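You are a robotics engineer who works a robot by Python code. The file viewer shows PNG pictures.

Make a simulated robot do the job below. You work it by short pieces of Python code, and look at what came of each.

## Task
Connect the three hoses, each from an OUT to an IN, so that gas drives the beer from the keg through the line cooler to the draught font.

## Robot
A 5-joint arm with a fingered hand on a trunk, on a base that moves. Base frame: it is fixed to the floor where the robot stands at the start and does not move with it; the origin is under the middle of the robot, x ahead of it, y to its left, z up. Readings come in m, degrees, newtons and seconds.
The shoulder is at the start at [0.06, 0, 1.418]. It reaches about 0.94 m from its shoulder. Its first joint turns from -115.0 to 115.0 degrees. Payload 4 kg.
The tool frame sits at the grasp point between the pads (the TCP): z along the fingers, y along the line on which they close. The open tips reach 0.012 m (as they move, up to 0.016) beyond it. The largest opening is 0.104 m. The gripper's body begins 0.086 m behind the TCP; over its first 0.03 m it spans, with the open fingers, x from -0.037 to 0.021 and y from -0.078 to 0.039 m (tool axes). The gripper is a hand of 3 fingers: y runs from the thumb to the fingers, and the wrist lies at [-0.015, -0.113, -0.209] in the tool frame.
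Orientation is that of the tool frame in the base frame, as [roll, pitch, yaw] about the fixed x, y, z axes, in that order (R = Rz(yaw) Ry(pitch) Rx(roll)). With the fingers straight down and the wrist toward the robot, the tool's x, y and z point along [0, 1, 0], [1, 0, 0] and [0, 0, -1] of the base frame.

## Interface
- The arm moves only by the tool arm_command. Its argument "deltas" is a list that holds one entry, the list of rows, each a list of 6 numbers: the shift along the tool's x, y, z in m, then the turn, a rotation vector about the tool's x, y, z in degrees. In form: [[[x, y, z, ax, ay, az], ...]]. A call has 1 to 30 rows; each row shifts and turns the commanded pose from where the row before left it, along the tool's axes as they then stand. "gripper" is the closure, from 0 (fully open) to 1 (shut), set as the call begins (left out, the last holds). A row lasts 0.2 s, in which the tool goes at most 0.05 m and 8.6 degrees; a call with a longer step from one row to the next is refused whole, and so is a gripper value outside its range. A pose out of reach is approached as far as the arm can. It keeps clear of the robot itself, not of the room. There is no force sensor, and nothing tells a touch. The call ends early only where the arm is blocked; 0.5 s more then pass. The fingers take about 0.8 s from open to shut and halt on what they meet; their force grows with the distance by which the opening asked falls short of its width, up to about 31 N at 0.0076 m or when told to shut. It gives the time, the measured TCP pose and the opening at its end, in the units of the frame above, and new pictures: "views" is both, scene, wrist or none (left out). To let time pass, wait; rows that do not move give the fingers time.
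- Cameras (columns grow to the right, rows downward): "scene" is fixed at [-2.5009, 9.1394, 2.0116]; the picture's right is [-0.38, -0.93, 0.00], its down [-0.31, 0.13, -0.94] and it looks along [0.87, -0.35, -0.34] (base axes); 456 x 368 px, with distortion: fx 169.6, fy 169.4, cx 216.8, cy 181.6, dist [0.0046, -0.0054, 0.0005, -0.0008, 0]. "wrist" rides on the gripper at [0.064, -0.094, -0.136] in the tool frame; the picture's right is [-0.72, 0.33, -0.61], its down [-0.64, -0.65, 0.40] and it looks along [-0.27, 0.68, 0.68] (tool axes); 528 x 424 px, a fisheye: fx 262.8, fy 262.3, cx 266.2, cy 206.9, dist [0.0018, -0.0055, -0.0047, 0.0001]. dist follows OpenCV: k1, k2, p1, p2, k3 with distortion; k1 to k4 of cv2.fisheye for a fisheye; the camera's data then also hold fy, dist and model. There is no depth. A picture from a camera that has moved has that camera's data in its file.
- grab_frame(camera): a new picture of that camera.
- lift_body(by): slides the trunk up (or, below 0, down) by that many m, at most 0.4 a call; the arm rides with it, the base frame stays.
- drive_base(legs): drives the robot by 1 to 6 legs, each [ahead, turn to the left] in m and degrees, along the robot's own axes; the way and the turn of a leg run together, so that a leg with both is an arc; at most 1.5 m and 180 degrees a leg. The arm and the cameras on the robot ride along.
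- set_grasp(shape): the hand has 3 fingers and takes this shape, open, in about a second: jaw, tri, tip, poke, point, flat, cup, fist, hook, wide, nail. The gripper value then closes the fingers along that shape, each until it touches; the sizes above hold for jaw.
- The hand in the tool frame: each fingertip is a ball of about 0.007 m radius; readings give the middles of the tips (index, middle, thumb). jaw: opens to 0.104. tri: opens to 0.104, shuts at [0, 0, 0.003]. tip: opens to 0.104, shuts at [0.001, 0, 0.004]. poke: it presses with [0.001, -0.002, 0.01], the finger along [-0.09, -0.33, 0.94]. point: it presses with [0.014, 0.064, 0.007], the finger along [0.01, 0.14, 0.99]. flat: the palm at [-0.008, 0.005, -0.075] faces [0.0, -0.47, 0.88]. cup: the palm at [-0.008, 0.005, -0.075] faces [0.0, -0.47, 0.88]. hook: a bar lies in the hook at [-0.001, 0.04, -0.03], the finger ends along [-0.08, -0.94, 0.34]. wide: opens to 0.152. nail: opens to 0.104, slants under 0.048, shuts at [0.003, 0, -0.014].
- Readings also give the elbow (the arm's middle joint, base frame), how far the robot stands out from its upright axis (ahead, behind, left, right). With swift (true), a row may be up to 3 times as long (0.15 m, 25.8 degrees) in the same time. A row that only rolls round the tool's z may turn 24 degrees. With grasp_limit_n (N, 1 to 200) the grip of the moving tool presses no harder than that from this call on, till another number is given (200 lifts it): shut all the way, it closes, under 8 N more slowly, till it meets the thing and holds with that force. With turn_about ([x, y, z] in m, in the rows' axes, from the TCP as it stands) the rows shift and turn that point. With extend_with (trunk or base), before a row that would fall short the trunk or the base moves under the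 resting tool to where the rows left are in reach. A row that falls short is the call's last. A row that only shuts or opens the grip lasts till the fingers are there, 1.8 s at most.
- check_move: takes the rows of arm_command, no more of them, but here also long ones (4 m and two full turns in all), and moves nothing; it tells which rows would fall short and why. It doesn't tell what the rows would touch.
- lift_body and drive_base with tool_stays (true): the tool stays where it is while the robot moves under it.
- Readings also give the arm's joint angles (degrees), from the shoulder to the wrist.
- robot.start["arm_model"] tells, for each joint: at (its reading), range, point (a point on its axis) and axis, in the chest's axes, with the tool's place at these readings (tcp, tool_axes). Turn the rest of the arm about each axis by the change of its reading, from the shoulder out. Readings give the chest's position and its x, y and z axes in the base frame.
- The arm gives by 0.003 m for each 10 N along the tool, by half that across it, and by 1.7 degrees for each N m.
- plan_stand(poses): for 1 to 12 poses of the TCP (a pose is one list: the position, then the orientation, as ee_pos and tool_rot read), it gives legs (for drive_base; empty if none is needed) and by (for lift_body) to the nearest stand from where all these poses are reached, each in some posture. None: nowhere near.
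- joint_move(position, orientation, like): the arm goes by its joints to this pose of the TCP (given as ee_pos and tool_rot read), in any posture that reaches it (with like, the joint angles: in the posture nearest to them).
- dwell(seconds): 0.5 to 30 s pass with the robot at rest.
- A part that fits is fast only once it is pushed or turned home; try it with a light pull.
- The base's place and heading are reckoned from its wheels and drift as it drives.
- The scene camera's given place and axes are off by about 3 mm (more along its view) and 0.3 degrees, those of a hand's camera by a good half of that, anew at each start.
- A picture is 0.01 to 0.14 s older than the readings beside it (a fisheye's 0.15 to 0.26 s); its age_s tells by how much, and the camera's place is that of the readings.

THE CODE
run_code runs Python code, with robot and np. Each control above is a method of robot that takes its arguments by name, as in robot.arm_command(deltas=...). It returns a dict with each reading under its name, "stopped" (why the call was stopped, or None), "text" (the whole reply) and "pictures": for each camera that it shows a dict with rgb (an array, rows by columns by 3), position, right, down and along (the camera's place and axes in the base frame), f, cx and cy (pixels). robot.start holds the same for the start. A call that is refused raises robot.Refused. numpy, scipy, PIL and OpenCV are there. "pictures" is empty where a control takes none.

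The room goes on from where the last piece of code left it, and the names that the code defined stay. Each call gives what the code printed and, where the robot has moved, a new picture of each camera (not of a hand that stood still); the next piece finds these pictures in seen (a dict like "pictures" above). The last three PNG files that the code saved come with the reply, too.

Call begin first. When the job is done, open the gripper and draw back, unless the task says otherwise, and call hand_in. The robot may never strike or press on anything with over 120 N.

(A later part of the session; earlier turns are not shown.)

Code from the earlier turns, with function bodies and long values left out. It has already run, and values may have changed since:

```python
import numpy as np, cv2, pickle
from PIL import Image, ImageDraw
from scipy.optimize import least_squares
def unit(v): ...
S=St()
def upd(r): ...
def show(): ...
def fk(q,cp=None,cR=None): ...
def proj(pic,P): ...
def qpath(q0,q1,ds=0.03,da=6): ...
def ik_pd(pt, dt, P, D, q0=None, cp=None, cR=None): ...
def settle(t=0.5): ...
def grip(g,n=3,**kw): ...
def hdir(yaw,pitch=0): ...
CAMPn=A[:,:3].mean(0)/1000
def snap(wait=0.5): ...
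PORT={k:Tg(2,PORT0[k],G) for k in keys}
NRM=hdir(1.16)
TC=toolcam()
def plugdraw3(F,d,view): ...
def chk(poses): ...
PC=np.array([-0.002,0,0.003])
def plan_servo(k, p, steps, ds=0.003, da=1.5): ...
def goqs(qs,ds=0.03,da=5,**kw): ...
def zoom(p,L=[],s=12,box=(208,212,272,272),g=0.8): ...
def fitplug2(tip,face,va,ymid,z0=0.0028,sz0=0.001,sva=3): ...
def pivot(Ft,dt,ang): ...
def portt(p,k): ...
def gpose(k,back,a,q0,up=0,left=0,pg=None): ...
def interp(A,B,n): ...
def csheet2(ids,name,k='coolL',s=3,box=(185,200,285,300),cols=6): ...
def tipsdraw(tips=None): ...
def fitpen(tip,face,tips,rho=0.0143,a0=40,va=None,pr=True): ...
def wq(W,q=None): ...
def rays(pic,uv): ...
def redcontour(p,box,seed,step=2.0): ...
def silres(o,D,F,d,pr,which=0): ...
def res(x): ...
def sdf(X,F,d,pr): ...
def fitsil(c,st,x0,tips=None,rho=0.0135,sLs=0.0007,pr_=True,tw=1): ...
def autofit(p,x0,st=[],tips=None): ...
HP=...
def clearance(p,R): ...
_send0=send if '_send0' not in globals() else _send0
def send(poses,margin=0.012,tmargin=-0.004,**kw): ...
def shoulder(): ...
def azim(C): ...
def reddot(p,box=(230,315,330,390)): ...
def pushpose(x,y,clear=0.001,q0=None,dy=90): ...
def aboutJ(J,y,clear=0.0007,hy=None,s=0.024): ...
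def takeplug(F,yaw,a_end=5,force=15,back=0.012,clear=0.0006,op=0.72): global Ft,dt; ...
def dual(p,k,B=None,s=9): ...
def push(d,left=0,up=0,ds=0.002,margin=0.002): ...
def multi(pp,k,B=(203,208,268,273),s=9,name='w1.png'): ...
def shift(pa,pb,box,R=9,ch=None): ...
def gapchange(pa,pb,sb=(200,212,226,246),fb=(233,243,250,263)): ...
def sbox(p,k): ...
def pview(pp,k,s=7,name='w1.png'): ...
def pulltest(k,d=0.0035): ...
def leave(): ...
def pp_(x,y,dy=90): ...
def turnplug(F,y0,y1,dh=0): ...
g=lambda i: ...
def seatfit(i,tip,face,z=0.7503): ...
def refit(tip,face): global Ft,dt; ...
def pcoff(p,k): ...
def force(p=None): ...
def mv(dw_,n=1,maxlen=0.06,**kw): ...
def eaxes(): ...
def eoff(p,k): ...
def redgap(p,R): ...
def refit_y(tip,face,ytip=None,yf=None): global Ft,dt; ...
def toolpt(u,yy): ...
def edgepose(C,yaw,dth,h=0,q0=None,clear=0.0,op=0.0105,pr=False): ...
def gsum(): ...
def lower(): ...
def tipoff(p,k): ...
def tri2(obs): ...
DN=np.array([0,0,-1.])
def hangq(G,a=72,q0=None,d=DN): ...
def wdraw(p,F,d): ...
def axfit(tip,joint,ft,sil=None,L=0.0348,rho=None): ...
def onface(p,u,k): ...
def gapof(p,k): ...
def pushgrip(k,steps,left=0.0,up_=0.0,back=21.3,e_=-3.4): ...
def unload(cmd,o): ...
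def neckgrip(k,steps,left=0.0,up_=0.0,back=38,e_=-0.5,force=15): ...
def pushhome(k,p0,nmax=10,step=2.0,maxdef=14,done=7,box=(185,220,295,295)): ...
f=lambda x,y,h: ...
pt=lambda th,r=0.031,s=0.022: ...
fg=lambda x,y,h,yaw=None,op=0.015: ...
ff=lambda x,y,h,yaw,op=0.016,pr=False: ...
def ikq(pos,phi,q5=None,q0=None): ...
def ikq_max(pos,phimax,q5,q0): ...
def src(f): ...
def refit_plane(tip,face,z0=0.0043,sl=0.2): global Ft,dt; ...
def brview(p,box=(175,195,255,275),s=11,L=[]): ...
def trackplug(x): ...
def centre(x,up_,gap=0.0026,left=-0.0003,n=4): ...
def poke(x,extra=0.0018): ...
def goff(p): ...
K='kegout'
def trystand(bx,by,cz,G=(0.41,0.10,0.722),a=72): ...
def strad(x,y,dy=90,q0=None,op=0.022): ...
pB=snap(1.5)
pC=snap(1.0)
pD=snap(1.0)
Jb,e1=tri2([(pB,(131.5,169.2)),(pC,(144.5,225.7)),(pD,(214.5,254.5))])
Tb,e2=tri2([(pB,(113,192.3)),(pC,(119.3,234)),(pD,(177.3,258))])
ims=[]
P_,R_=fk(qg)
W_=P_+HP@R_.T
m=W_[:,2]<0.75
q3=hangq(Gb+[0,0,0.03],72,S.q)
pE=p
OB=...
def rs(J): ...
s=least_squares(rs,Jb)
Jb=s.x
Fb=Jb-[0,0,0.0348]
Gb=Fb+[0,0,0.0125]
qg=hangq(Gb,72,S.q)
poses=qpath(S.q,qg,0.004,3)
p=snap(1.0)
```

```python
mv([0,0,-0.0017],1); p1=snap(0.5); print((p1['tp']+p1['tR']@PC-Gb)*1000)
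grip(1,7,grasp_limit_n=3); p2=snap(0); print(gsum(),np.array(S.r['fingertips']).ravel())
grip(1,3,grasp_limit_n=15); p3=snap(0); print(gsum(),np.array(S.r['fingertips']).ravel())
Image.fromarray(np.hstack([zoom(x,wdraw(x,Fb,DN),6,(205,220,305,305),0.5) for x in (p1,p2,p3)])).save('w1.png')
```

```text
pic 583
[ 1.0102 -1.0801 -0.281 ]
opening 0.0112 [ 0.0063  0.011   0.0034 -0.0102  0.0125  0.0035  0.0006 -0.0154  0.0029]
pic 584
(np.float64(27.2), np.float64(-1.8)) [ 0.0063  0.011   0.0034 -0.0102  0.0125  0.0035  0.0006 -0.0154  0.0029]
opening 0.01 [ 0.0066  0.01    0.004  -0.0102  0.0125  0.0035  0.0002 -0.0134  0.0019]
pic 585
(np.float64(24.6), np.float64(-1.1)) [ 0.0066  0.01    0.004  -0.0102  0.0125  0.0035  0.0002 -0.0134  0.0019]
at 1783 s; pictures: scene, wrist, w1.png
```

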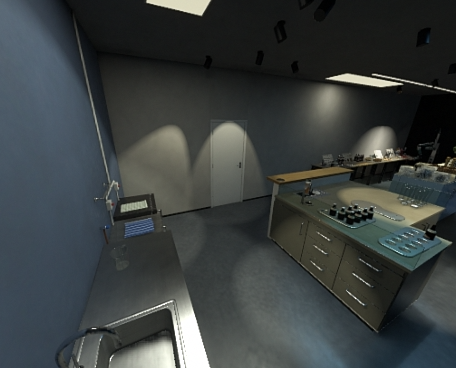

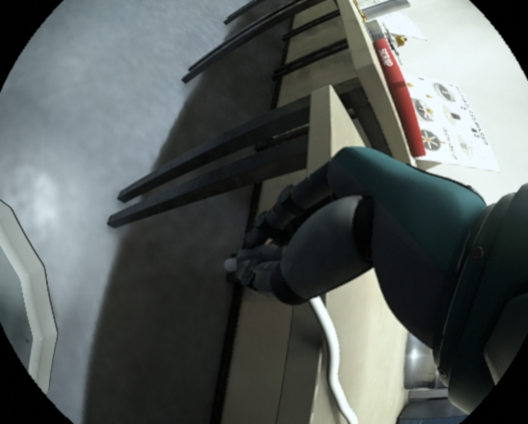

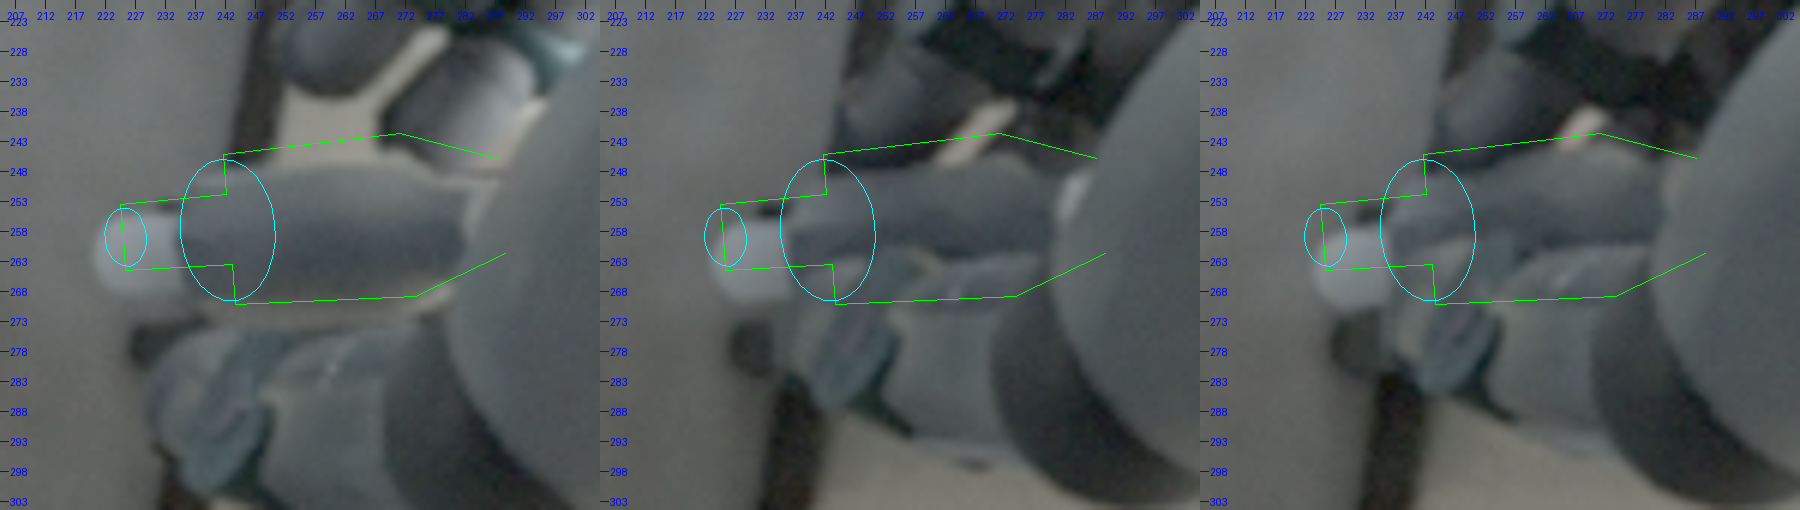

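```python
Ft=(Fb-p3['tp'])@p3['tR']; dt=DN@p3['tR']; print(Ft,dt)
q1=hangq(Gb+[0.002,-0.002,0.04],72,S.q); q2=hangq(Gb+[0.008,-0.008,0.10],72,q1); q3=hangq((0.50,0.05,0.83),72,q2)
poses=qpath(S.q,q1,0.008,3)+qpath(q1,q2,0.012,3)+qpath(q2,q3,0.012,3); chk(poses); _send0(poses); p=snap(1.0); print(gsum(),np.array(S.r['fingertips']).ravel())
Image.fromarray(np.hstack([zoom(x,[],9,(205,220,305,305),0.55) for x in (p3,p)])).save('w1.png')
```

```text
[0.003  0.0008 0.0142] [0.3084 0.0074 0.9512]
every row is in reach
  err mm [-0.4 -0.3  0.6] deg [-0.1   0.19 -0.14]
pic 586
(np.float64(22.2), np.float64(-1.4)) [ 0.0068  0.0086  0.0046 -0.0111  0.0108  0.0034 -0.0002 -0.0125  0.0039]
at 1788 s; pictures: scene, wrist, w1.png
```

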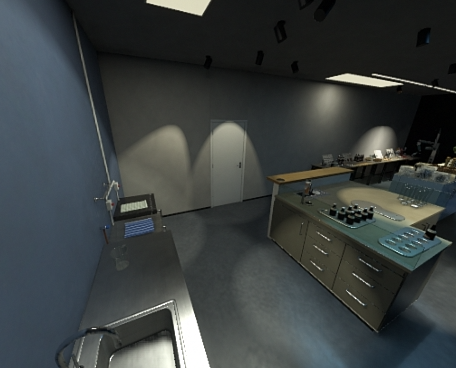

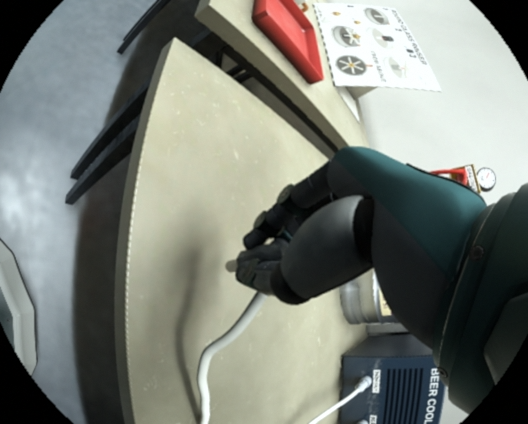

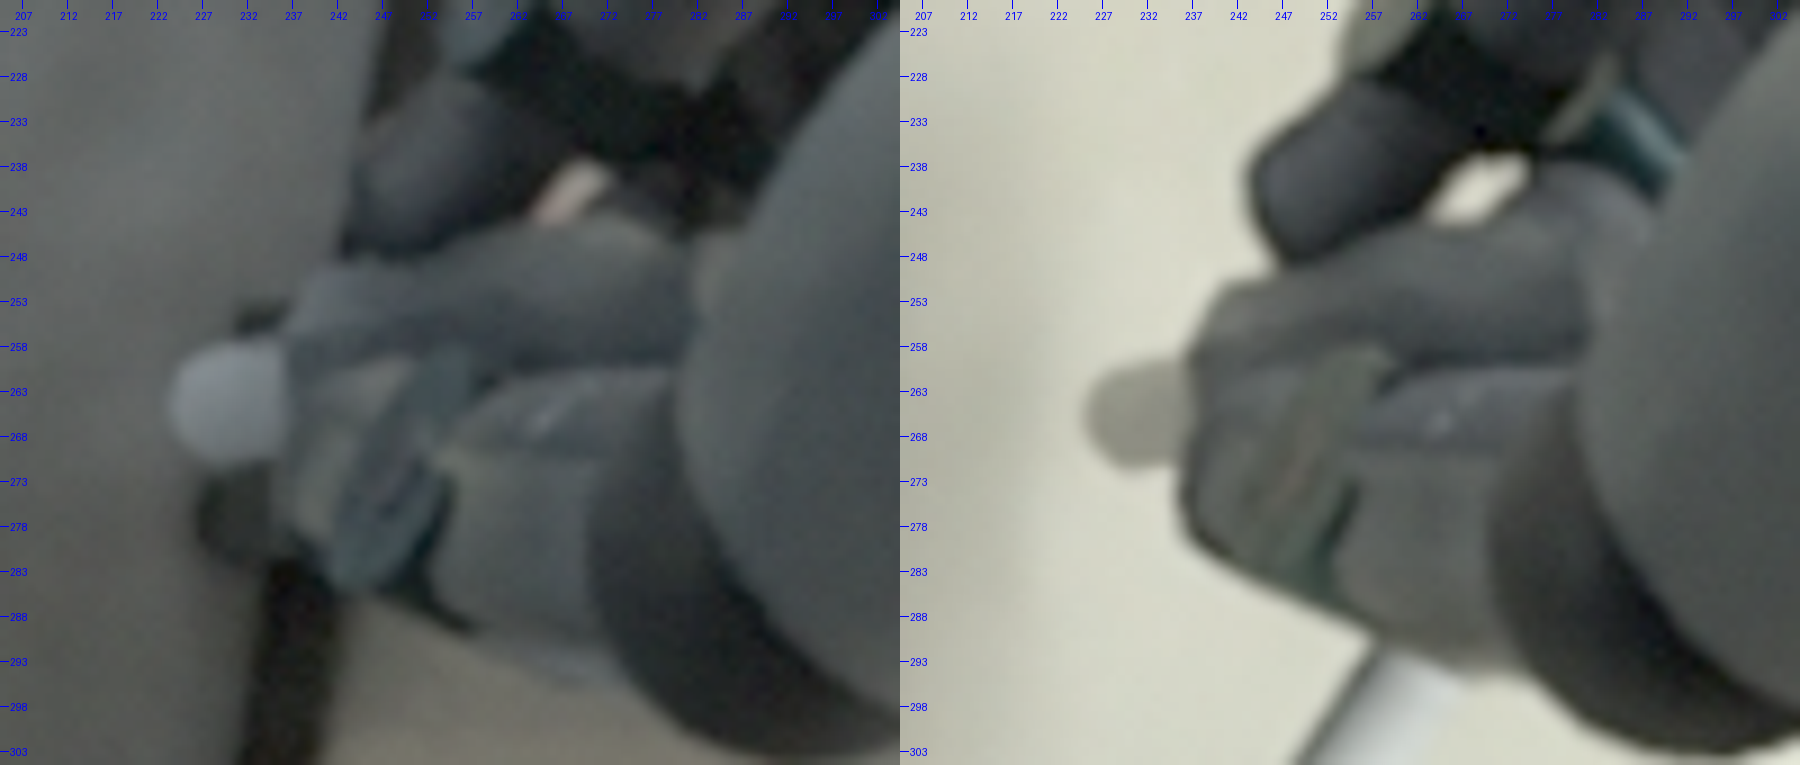

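```python
ft=np.array(S.r['fingertips'])
for jt in ((287,253.5),(288,252),(286,254.5)):
    F_,d_=axfit(np.array([229.2,266.]),np.array(jt,float),ft); print('   a',np.degrees(np.arctan2(d_[2],d_[0])).round(1))
F_,d_=axfit(np.array([229.2,266.]),np.array((287,253.5)),ft)
Image.fromarray(zoom(p,plugdraw3(F_,d_,TC['position']),11,(210,225,305,300),0.5)).save('w1.png')
```

```text
F [-0.9 -0.7 13.9] d [ 0.237 -0.075  0.969] tip [ 3.4 -2.  31.3] rho 13.0 res [ 0.  -0.  -0.  -0.  -0.  -0.2 -0.2 -0.6] sd [0.41 0.44 0.79 0.02 0.02 0.42]
   a 76.3
F [-0.7 -0.7 13.1] d [ 0.241 -0.101  0.965] tip [ 3.7 -2.6 30.4] rho 13.0 res [ 0.   0.1  0.   0.1 -0.3 -0.1 -0.1 -0.6] sd [0.41 0.43 0.78 0.02 0.02 0.42]
   a 76.0
F [-1.  -0.6 14.6] d [ 0.23  -0.054  0.972] tip [ 3.1 -1.6 32.1] rho 13.1 res [ 0.  -0.1 -0.  -0.1  0.1 -0.2 -0.3 -0.5] sd [0.42 0.45 0.81 0.02 0.02 0.43]
   a 76.7
F [-0.9 -0.7 13.9] d [ 0.237 -0.075  0.969] tip [ 3.4 -2.  31.3] rho 13.0 res [ 0.  -0.  -0.  -0.  -0.  -0.2 -0.2 -0.6] sd [0.41 0.44 0.79 0.02 0.02 0.42]
at 1788 s; pictures: w1.png
```

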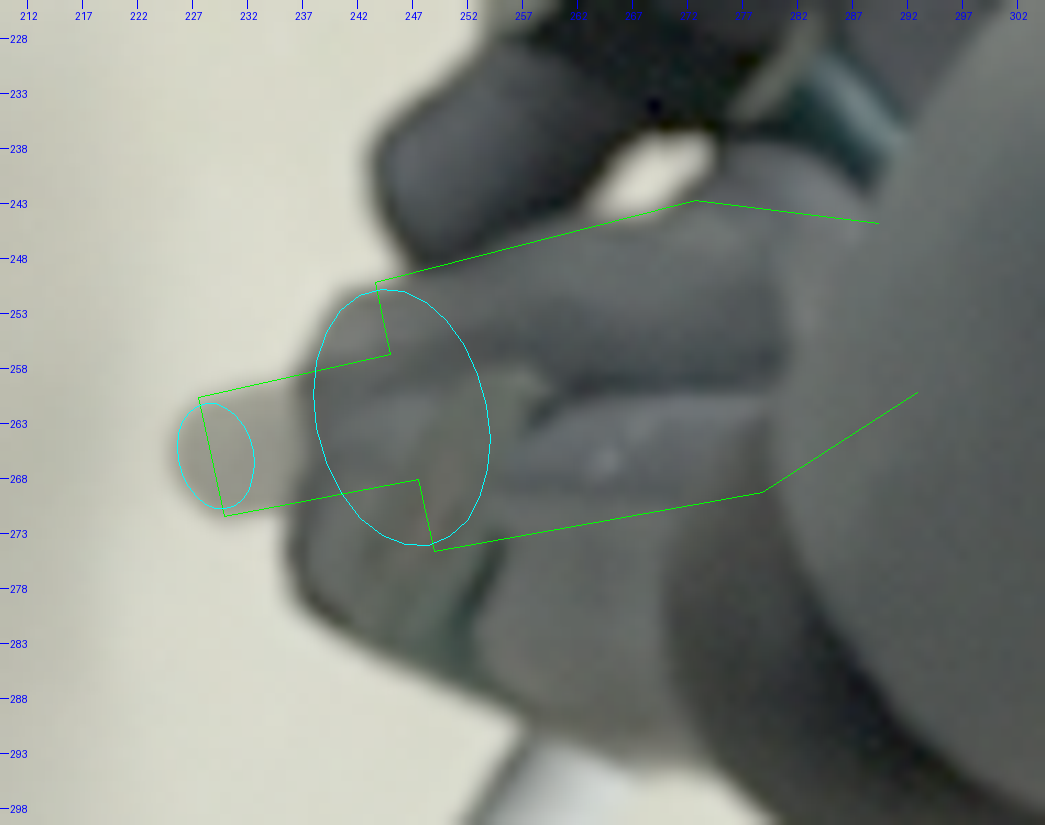

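```python
Ft,dt=F_,d_
print((p['tR']@dt).round(2))
WP=[((0.58,0.02,0.84),-10,-65),((0.65,-0.01,0.88),-5,-45),((0.72,-0.015,0.95),0.9,-20),((0.79,-0.014,1.02),0.9,0),((0.866,-0.013,1.023),0.9,0)]
for cz in (1.314,1.15,1.05,0.97):
    cp=S.cp.copy(); cp[2]=cz; q=S.q; print('chest',cz)
    for Fw,y_,pt_ in WP:
        q,c=ik_pd(Ft,dt,np.array(Fw),hdir(y_,pt_),q,cp=cp); P_,R_=fk(q,cp)
        gapd=R_@np.array([-0.93,-0.37,0]); J_=np.array(Fw)-0.035*hdir(y_,pt_); toA=PORT['coolR']-0.035*NRM-J_
        print('  ',q.round(0),round(c,3),np.round(clearance(P_,R_),3),'gap dir',gapd.round(2),'toA',unit(toA).round(2),np.linalg.norm(toA).round(3),'cam',(P_+R_@CAMPn).round(2))
```

```text
[ 0.02 -0.1  -0.99]
chest 1.314
   [-27.  81. 124. -86. -42.] 0.0 [0.282 0.096] gap dir [ 0.39 -0.8   0.45] toA [ 0.65 -0.74 -0.17] 0.417 cam [ 0.4 -0.   0.9]
   [ -20.   87.  115. -104.  -46.] 0.0 [0.22  0.111] gap dir [ 0.14 -0.86  0.48] toA [ 0.58 -0.76 -0.29] 0.365 cam [ 0.46 -0.02  0.87]
   [ -18.   88.  102. -114.  -47.] 2.383 [0.143 0.116] gap dir [-0.06 -0.91  0.41] toA [ 0.43 -0.78 -0.46] 0.349 cam [ 0.56 -0.    0.87]
   [ -17.   89.   85. -114.  -51.] 4.502 [0.063 0.139] gap dir [-0.22 -0.91  0.35] toA [ 0.23 -0.76 -0.61] 0.359 cam [0.67 0.01 0.9 ]
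   [ -14.  101.   60. -113.  -38.] 0.0 [0.012 0.126] gap dir [-0.18 -0.98  0.1 ] toA [ 0.01 -0.77 -0.63] 0.353 cam [0.74 0.02 0.89]
chest 1.15
   [-27.  48. 145. -76. -42.] 0.0 [0.282 0.096] gap dir [ 0.39 -0.8   0.45] toA [ 0.65 -0.74 -0.17] 0.417 cam [ 0.4 -0.   0.9]
   [-20.  57. 139. -98. -46.] 0.0 [0.22  0.111] gap dir [ 0.14 -0.86  0.48] toA [ 0.58 -0.76 -0.29] 0.365 cam [ 0.46 -0.02  0.87]
   [ -18.   62.  126. -114.  -44.] 1.303 [0.15  0.113] gap dir [-0.07 -0.93  0.35] toA [ 0.43 -0.78 -0.46] 0.349 cam [ 0.56 -0.    0.87]
   [ -16.   62.  111. -114.  -47.] 3.346 [0.075 0.144] gap dir [-0.2  -0.94  0.29] toA [ 0.23 -0.76 -0.61] 0.359 cam [0.66 0.01 0.9 ]
   [ -14.   72.   90. -114.  -38.] 0.0 [0.012 0.126] gap dir [-0.18 -0.98  0.1 ] toA [ 0.01 -0.77 -0.63] 0.353 cam [0.74 0.02 0.89]
chest 1.05
   [-27.  23. 146. -45. -44.] 2.937 [0.261 0.094] gap dir [ 0.44 -0.76  0.48] toA [ 0.65 -0.74 -0.17] 0.417 cam [0.43 0.01 0.91]
   [-20.  36. 146. -85. -46.] 0.967 [0.211 0.106] gap dir [ 0.13 -0.87  0.48] toA [ 0.58 -0.76 -0.29] 0.365 cam [ 0.47 -0.01  0.86]
   [ -17.   46.  135. -111.  -42.] 0.0 [0.155 0.102] gap dir [-0.08 -0.95  0.3 ] toA [ 0.43 -0.78 -0.46] 0.349 cam [ 0.56 -0.    0.86]
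   [ -16.   50.  117. -114.  -42.] 1.263 [0.085 0.131] gap dir [-0.19 -0.97  0.19] toA [ 0.23 -0.76 -0.61] 0.359 cam [0.66 0.01 0.89]
   [ -14.   57.  100. -109.  -38.] 0.0 [0.012 0.126] gap dir [-0.18 -0.98  0.1 ] toA [ 0.01 -0.77 -0.63] 0.353 cam [0.74 0.02 0.89]
chest 0.97
   [-28.   3. 146. -25. -44.] 2.856 [0.265 0.102] gap dir [ 0.45 -0.75  0.49] toA [ 0.65 -0.74 -0.17] 0.417 cam [0.42 0.01 0.92]
   [-21.  14. 146. -60. -48.] 2.614 [0.197 0.12 ] gap dir [ 0.17 -0.84  0.52] toA [ 0.58 -0.76 -0.29] 0.365 cam [ 0.48 -0.01  0.88]
   [ -17.   30.  140. -100.  -42.] 0.0 [0.155 0.102] gap dir [-0.08 -0.95  0.3 ] toA [ 0.43 -0.78 -0.46] 0.349 cam [ 0.56 -0.    0.86]
   [ -15.   39.  120. -111.  -40.] 0.0 [0.088 0.122] gap dir [-0.18 -0.98  0.14] toA [ 0.23 -0.76 -0.61] 0.359 cam [0.67 0.02 0.88]
   [ -14.   46.  104. -102.  -38.] 0.0 [0.012 0.126] gap dir [-0.18 -0.98  0.1 ] toA [ 0.01 -0.77 -0.63] 0.353 cam [0.74 0.02 0.89]
at 1788 s; pictures: none, as the robot has not moved
```

```python
pR=p
QS=wq([((0.58,0.02,0.83),-20,-70),((0.69,-0.01,0.89),-5,-55)])
for cz in (1.05,1.0):
    cp=S.cp.copy(); cp[2]=cz; print(cz,ik_pd(Ft,dt,np.array((0.69,-0.01,0.89)),hdir(-5,-55),QS[-1],cp=cp))
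pp=[]
for q in QS[1:]:
    poses=qpath(S.q,q,0.012,3); assert chk(poses); send(poses); x=snap(0.5); pp.append(x); print(gsum(),np.array(S.r['fingertips']).ravel())
Image.fromarray(np.hstack([zoom(x,plugdraw3(Ft,dt,TC['position']),8,(205,220,305,305),0.55) for x in pp])).save('w1.png')
```

```text
1.05 (array([-18.4237,  26.6074, 141.4942, -62.647 , -39.0101]), np.float64(2.7985342804494455e-14))
1.0 (array([-18.4226,  16.5328, 142.3408, -53.4194, -39.0092]), np.float64(2.0782844672582516e-11))
every row is in reach
  err mm [-1.2  0.8 -1.4] deg [ 0.15 -0.07 -0.23]
pic 587
(np.float64(23.4), np.float64(-0.8)) [ 0.0046  0.0099  0.0043 -0.0109  0.0119  0.0059 -0.0002 -0.0125  0.0039]
every row is in reach
  err mm [ 0.9 -0.8  0.7] deg [ 0.15  0.26 -0.25]
pic 588
(np.float64(23.4), np.float64(-0.8)) [ 0.0046  0.0099  0.0043 -0.0109  0.0119  0.0059 -0.0002 -0.0125  0.0039]
at 1794 s; pictures: scene, wrist, w1.png
```

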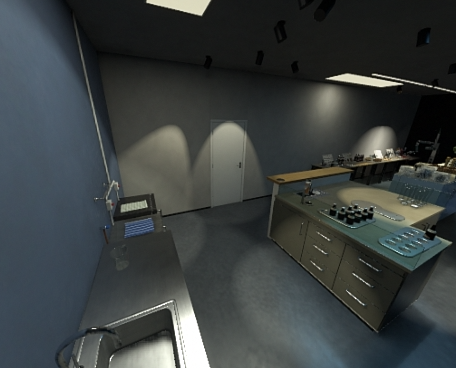

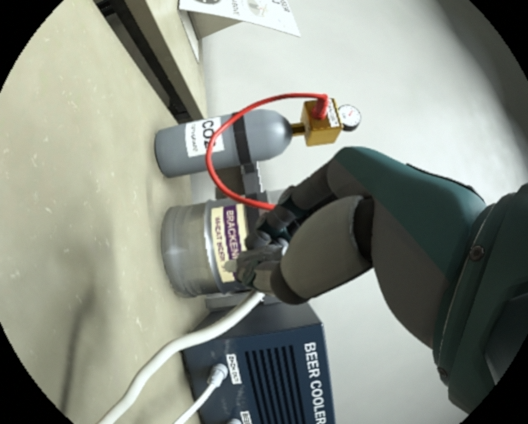

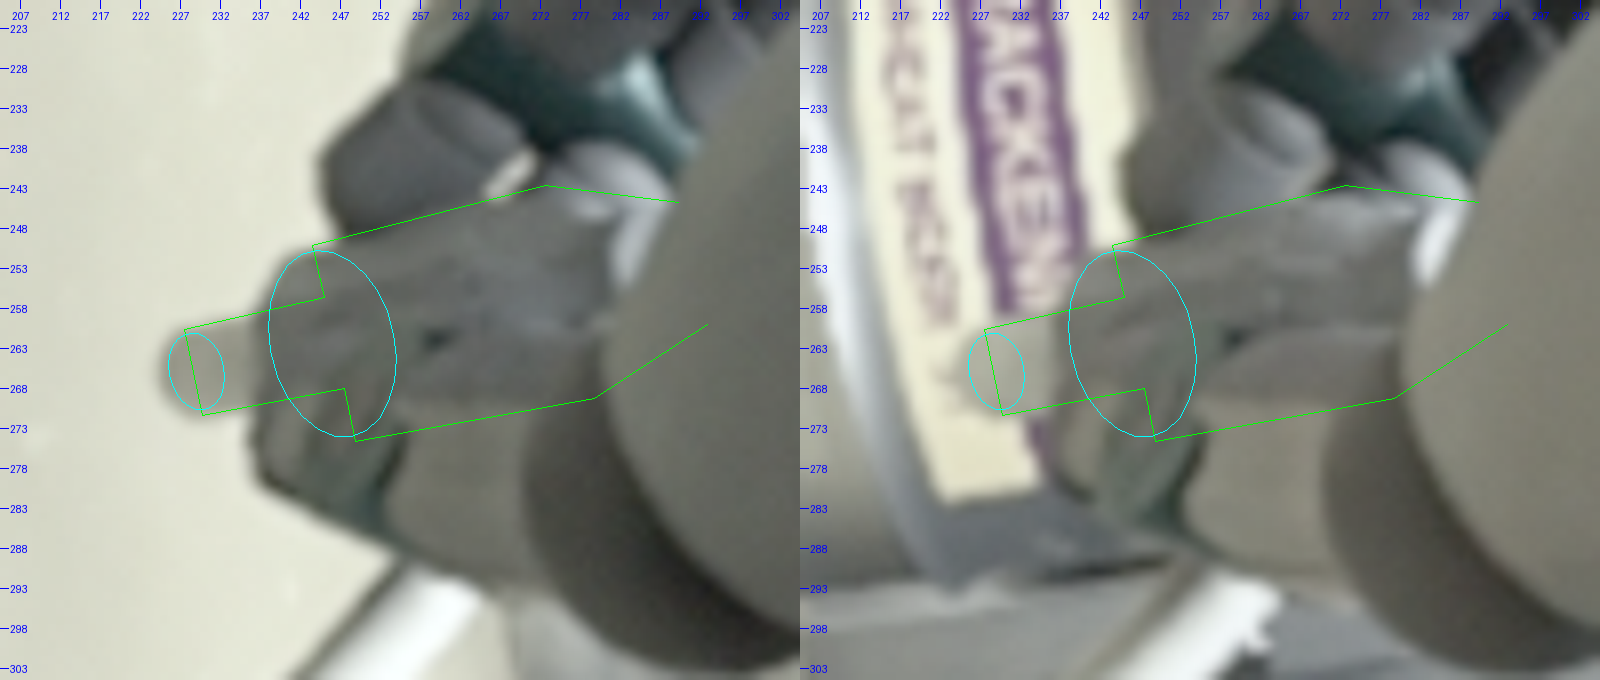

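```python
r=robot.lift_body(by=-0.31,tool_stays=True); print(r['stopped'],r['text'][:200]); upd(r); x=snap(0.5); show(); print(gsum(),np.array(S.r['fingertips']).ravel())
Image.fromarray(zoom(x,plugdraw3(Ft,dt,TC['position']),8,(205,220,305,305),0.55)).save('w1.png')
```

```text
None t: 1794.2
ee_pos: [0.6806, -0.0074, 0.8996]
tool_rot: [146.8, 37.1, 119.7]
opening: 0.0088
shape: jaw
fingertips: [[0.0046, 0.0099, 0.0043], [-0.0109, 0.0119, 0.0059], [-0.0002, -0.0125, 0.0039]]
join
pic 589
t 1794.7 p [ 0.6806 -0.0074  0.8996] rpy [146.8, 37.1, 119.7] q [-18.2  77.3 115.7 -87.3 -38.8] op 0.0088 base [ 0.1289 -0.1491 -0.8   ] chest [ 0.1287 -0.151   1.3139]
(np.float64(23.4), np.float64(-0.8)) [ 0.0046  0.0099  0.0043 -0.0109  0.0119  0.0059 -0.0002 -0.0125  0.0039]
at 1795 s; pictures: scene, wrist, w1.png
```

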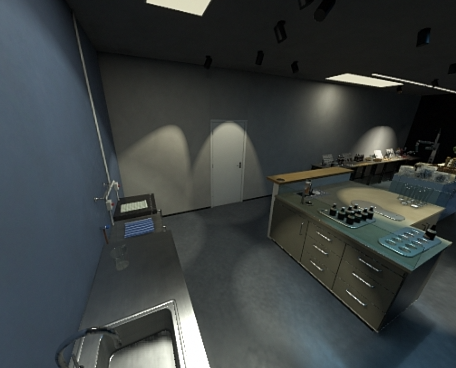

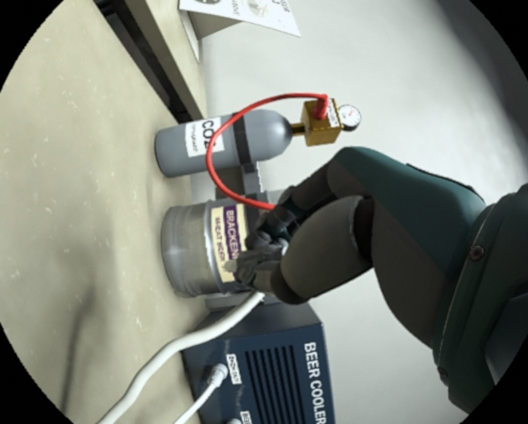

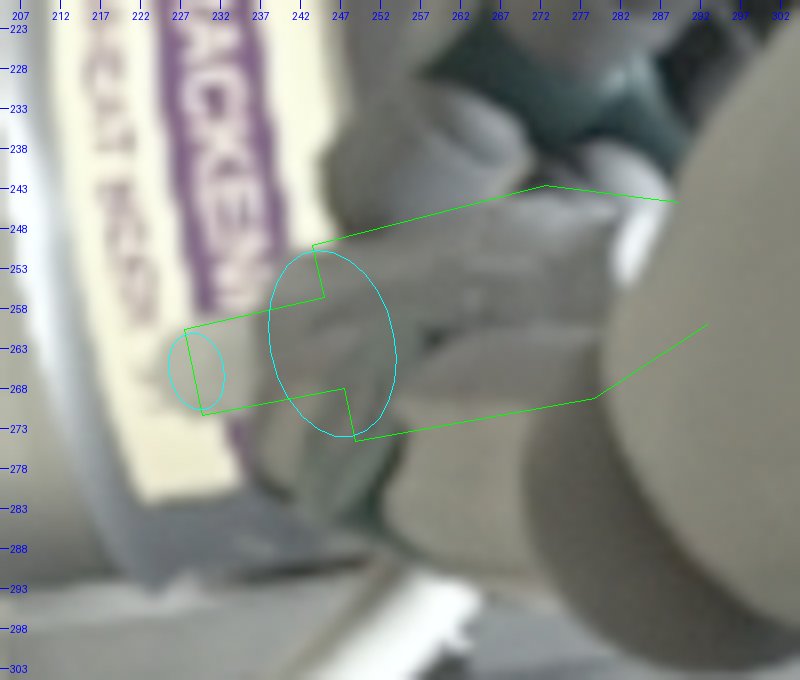

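```python
print(r['text'])
```

```text
t: 1794.2
ee_pos: [0.6806, -0.0074, 0.8996]
tool_rot: [146.8, 37.1, 119.7]
opening: 0.0088
shape: jaw
fingertips: [[0.0046, 0.0099, 0.0043], [-0.0109, 0.0119, 0.0059], [-0.0002, -0.0125, 0.0039]]
joint angles: [-18.2, 77.3, 0.0, 115.7, 0.0, -87.3, -38.8]
elbow: [0.5106, -0.0501, 1.3523]
out of reach, approached as far as the arm can: row 1
trunk travel left (down, up): [-0.827, 0.163]
robot x, y, heading: [0.1289, -0.1491, -0.8]
stands out: [0.579, 0.286, 0.326, 0.326]
chest position: [0.1287, -0.151, 1.3139]
chest axes: [[0.9999, -0.0139, 0.0], [0.0139, 0.9999, -0.0002], [0.0, 0.0002, 1.0]]
at 1795 s; pictures: none, as the robot has not moved
```

```python
r=robot.lift_body(by=-0.10,tool_stays=True); print([l for l in r['text'].split('\n') if 'reach' in l or 'short' in l or 'chest pos' in l or 'joint' in l or 'ee_pos' in l]); upd(r); show(); print(gsum())
```

```text
['ee_pos: [0.6822, -0.0073, 0.9006]', 'joint angles: [-18.2, 59.7, 0.0, 128.9, 0.0, -83.0, -38.8]', 'chest position: [0.1281, -0.1499, 1.2151]']
t 1796.8 p [ 0.6822 -0.0073  0.9006] rpy [146.8, 37.1, 119.7] q [-18.2  59.7 128.9 -83.  -38.8] op 0.0088 base [ 0.1289 -0.1491 -0.8   ] chest [ 0.1281 -0.1499  1.2151]
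(np.float64(23.4), np.float64(-0.8))
at 1797 s; pictures: scene, wrist
```

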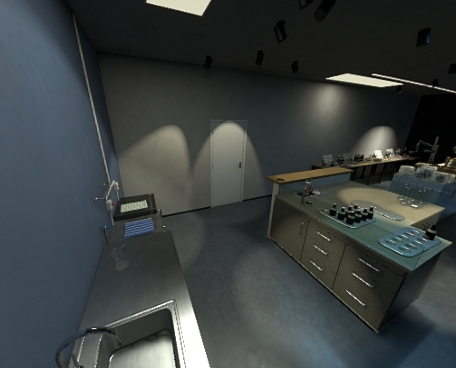

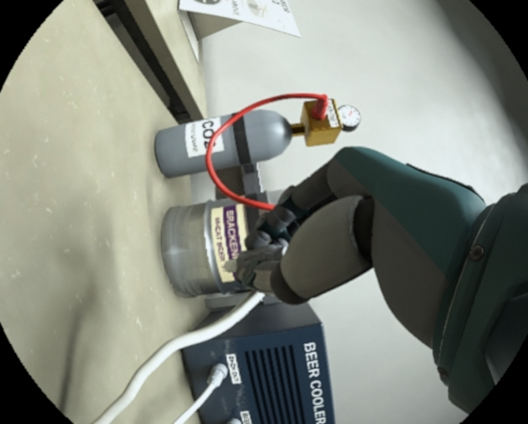

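```python
def goF(Fw,y_,pt_,ds=0.012,**kw):
    q=wq([(Fw,y_,pt_)])[1]; poses=qpath(S.q,q,ds,3); assert chk(poses); send(poses,**kw); settle(); print(S.q.round(1),gsum())
def trunk(by):
    r=robot.lift_body(by=by,tool_stays=True); print([l for l in r['text'].split('\n') if 'reach' in l or 'short' in l or 'chest pos' in l or 'joint' in l or 'ee_pos' in l]); upd(r)
goF((0.765,-0.015,0.95),0,-42)
trunk(-0.10); trunk(-0.11)
x=snap(0.5); print(gsum(),np.array(S.r['fingertips']).ravel())
Image.fromarray(zoom(x,plugdraw3(Ft,dt,TC['position']),8,(205,220,305,305),0.55)).save('w1.png')
```

```text
every row is in reach
  err mm [-0.9 -0.8 -0.8] deg [-0.05 -0.04 -0.04]
[-15.5  60.3 120.5 -90.1 -36.2] (np.float64(24.5), np.float64(-1.3))
['ee_pos: [0.7522, -0.0132, 0.956]', 'joint angles: [-15.5, 41.9, 0.0, 129.3, 0.0, -80.5, -36.2]', 'chest position: [0.1288, -0.1491, 1.1148]']
['ee_pos: [0.7523, -0.0132, 0.9565]', 'joint angles: [-15.4, 22.3, 0.0, 133.0, 0.0, -64.5, -36.2]', 'chest position: [0.129, -0.1497, 1.0043]']
pic 590
(np.float64(24.0), np.float64(-1.6)) [ 0.0057  0.009   0.0035 -0.0109  0.0119  0.0059  0.     -0.0136  0.0019]
at 1804 s; pictures: scene, wrist, w1.png
```

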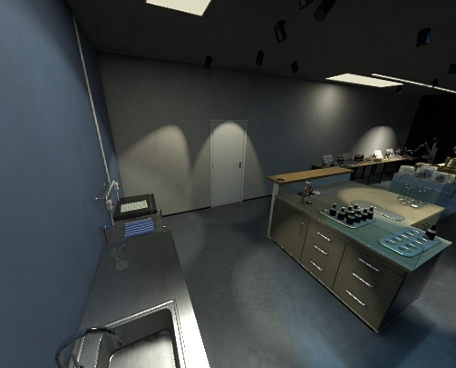

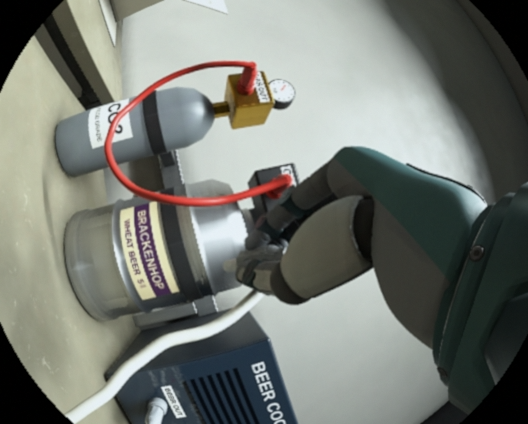

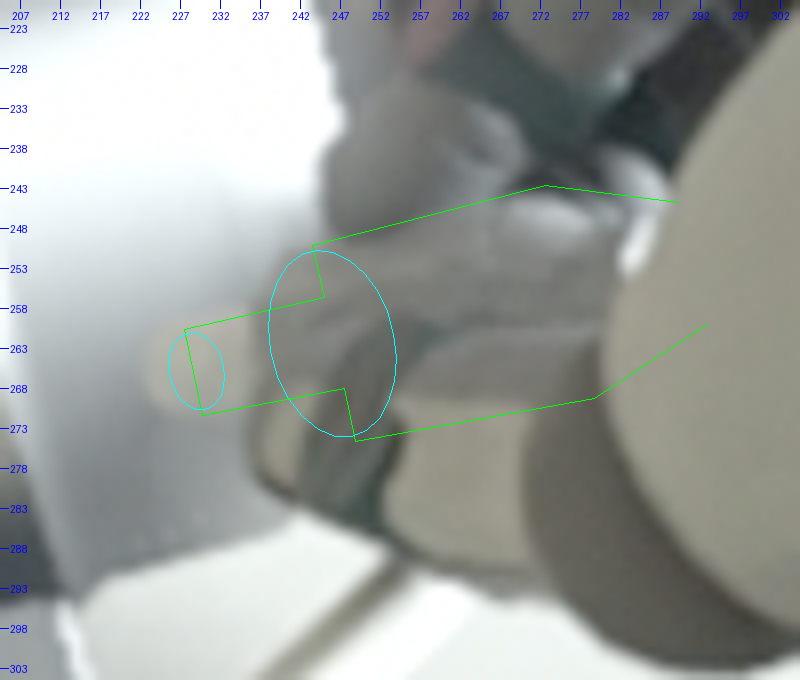

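```python
pp=[]
for Fw,y_,pt_ in (((0.79,-0.015,0.99),0.9,-20),((0.812,-0.014,1.022),0.9,0)):
    goF(Fw,y_,pt_,ds=0.01); x=snap(0.5); pp.append(x); print(np.array(S.r['fingertips']).ravel(),tipoff(x,K))
Image.fromarray(np.hstack([zoom(x,plugdraw3(Ft,dt,TC['position'])+portt(x,K),7,(180,215,305,315),0.7) for x in pp])).save('w1.png')
```

```text
every row is in reach
  err mm [1.  2.5 0.2] deg [-0.17 -0.3   0.22]
[-15.2  34.  127.  -92.5 -38.9] (np.float64(24.0), np.float64(-1.6))
pic 591
[ 0.0063  0.0089  0.0046 -0.0109  0.0119  0.0059 -0.0001 -0.0136  0.003 ] gap 58.6 left 1.9 up -36.7
every row is in reach
  err mm [-1.8  0.4  0.1] deg [0.16 0.1  0.13]
[ -14.6   46.   114.5 -112.   -39.2] (np.float64(24.0), np.float64(-1.6))
pic 592
[ 0.0063  0.0089  0.0046 -0.0109  0.0119  0.0059 -0.0001 -0.0136  0.003 ] gap 37.3 left -0.0 up 0.6
at 1811 s; pictures: scene, wrist, w1.png
```

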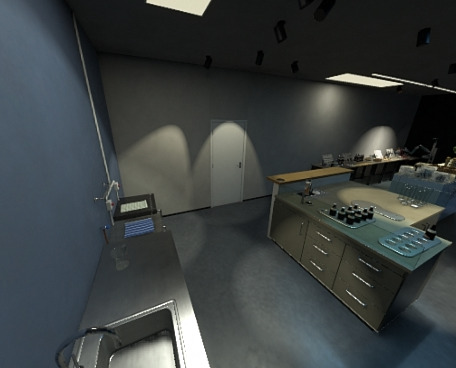

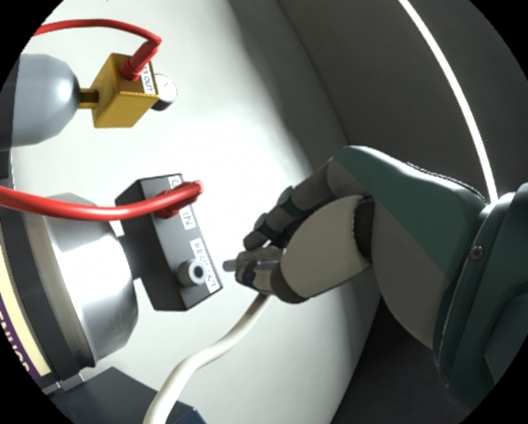

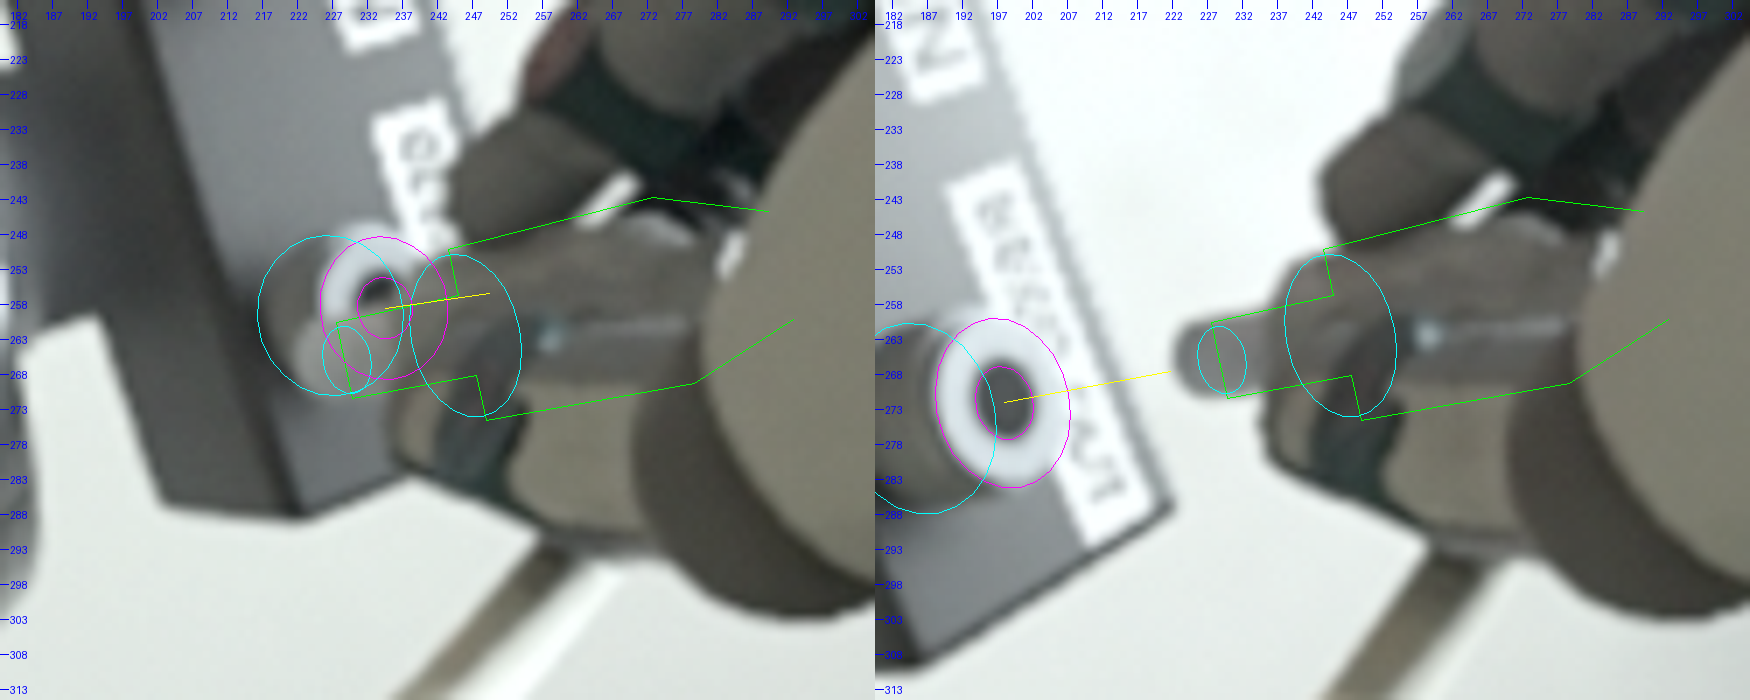

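```python
p=x; ft=np.array(S.r['fingertips'])
for jt in ((286,255),(285,256),(285.5,253.5)):
    F_,d_=axfit(np.array([226.0,265.7]),np.array(jt,float),ft); print('   a',np.degrees(np.arctan2(d_[2],d_[0])).round(1))
F_,d_=axfit(np.array([226.0,265.7]),np.array((285.3,255.3)),ft)
Image.fromarray(np.vstack([zoom(p,[],13,(212,235,305,285),0.6),zoom(p,plugdraw3(F_,d_,TC['position']),13,(212,235,305,285),0.6)])).save('w1.png')
```

```text
F [-0.1 -1.2 15.5] d [ 0.297 -0.095  0.95 ] tip [ 5.3 -2.9 32.6] rho 13.7 res [ 0.   0.2  0.1  0.3 -0.7  0.4  0.4  0.1] sd [0.41 0.43 0.79 0.02 0.02 0.43]
   a 72.7
F [-0.2 -1.1 16.3] d [ 0.289 -0.074  0.954] tip [ 5.  -2.4 33.4] rho 13.7 res [ 0.   0.2  0.1  0.3 -0.5  0.3  0.3  0.1] sd [0.42 0.44 0.8  0.02 0.02 0.43]
   a 73.1
F [ 0.2 -1.1 15.4] d [ 0.281 -0.105  0.954] tip [ 5.2 -2.9 32.6] rho 13.6 res [ 0.   0.4  0.2  0.6 -1.2  0.5  0.6  0. ] sd [0.41 0.43 0.79 0.02 0.02 0.42]
   a 73.6
F [-0.1 -1.1 16. ] d [ 0.289 -0.084  0.954] tip [ 5.1 -2.6 33.1] rho 13.7 res [ 0.   0.2  0.1  0.3 -0.7  0.4  0.4  0.1] sd [0.42 0.44 0.8  0.02 0.02 0.43]
at 1811 s; pictures: w1.png
```

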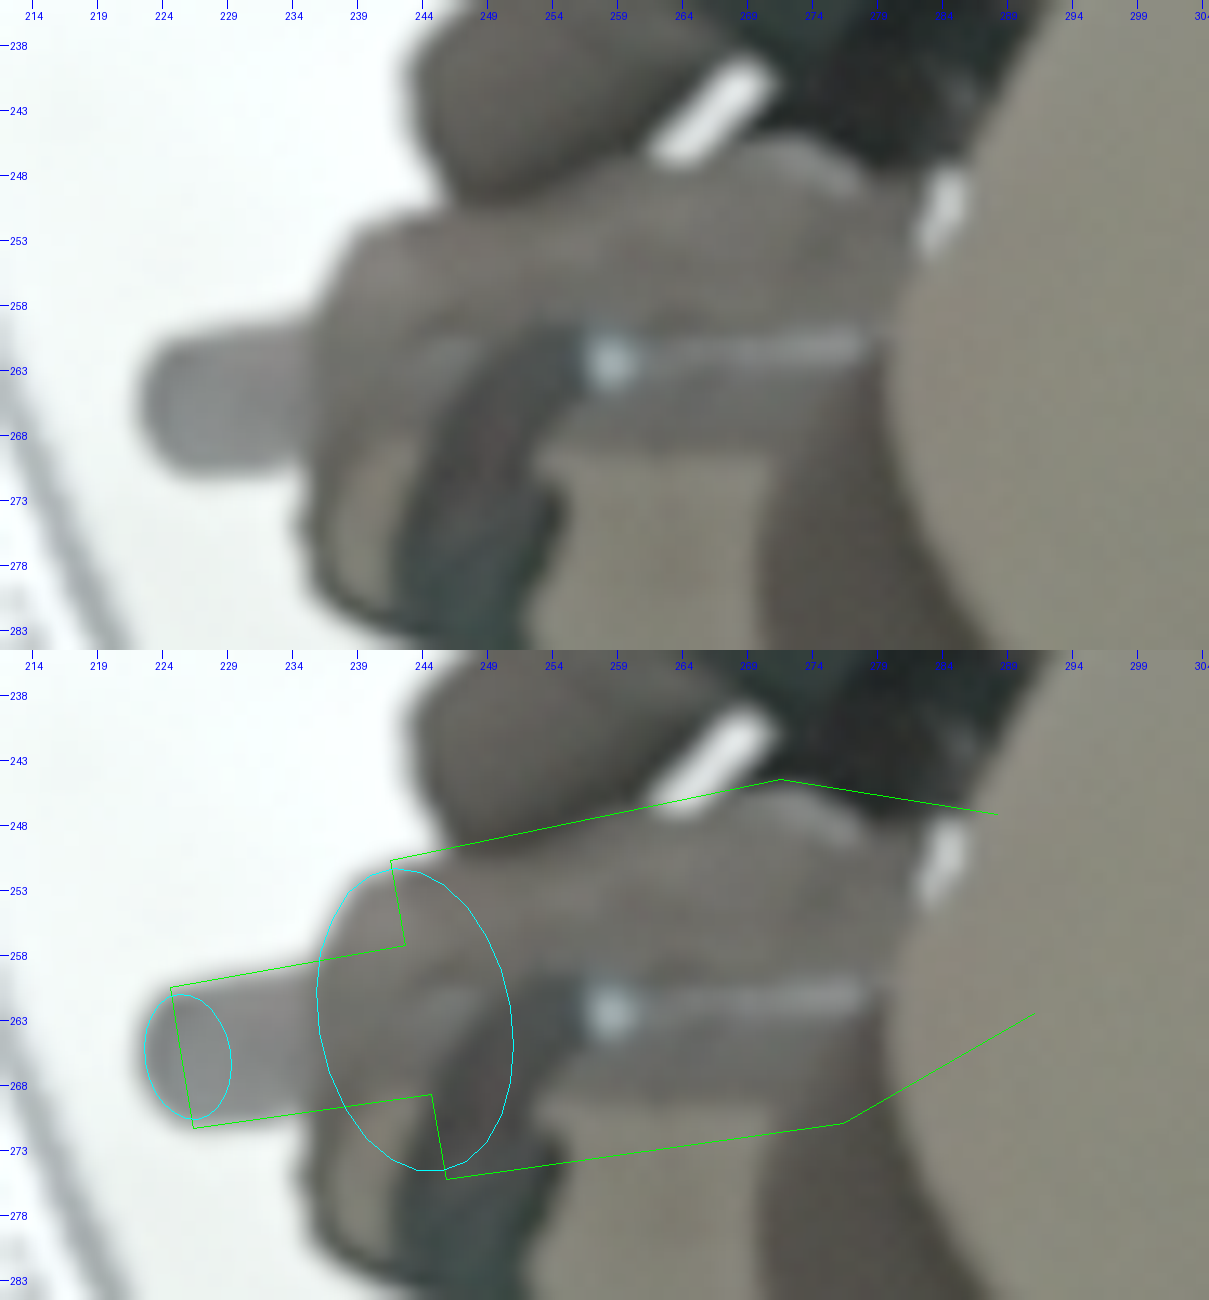

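```python
Ft,dt=axfit(np.array([226.0,265.7]),np.array((285.0,256.0)),ft)
poses=plan_servo(K,p,[(0.022,0,0,0,0),(0.010,0,0,0,0)],ds=0.004); print(np.array([clearance(*P_) for P_ in poses]).min(0)); assert chk(poses)
send(poses,margin=0.005); p=snap(0.5); print(tipoff(p,K),gsum(),np.array(S.r['fingertips']).ravel(),S.q.round(1))
BK=(195,240,275,295)
def dual2(p,s=14): Image.fromarray(np.vstack([zoom(p,[],s,BK,0.8),zoom(p,plugdraw3(Ft,dt,TC['position'])+portt(p,K),s,BK,0.8)])).save('w1.png'); print('hole',proj(p,PORT[K]).round(1),'tip',proj(TC,Ft+0.018*dt).round(1))
dual2(p)
```

```text
F [-0.2 -1.1 16.3] d [ 0.289 -0.074  0.954] tip [ 5.  -2.4 33.4] rho 13.7 res [ 0.   0.2  0.1  0.3 -0.5  0.3  0.3  0.1] sd [0.42 0.44 0.8  0.02 0.02 0.43]
[0.0427 0.1197]
every row is in reach
  err mm [ 0.5 -1.   0.3] deg [-0.23  0.04 -0.3 ]
pic 593
gap 10.5 left -0.8 up 0.4 (np.float64(24.0), np.float64(-1.6)) [ 0.0063  0.0089  0.0046 -0.0109  0.0119  0.0059 -0.0001 -0.0136  0.003 ] [ -14.5   48.8  108.5 -109.8  -43.4]
hole [215.3 266.4] tip [225.5 265.9]
at 1813 s; pictures: scene, wrist, w1.png
```

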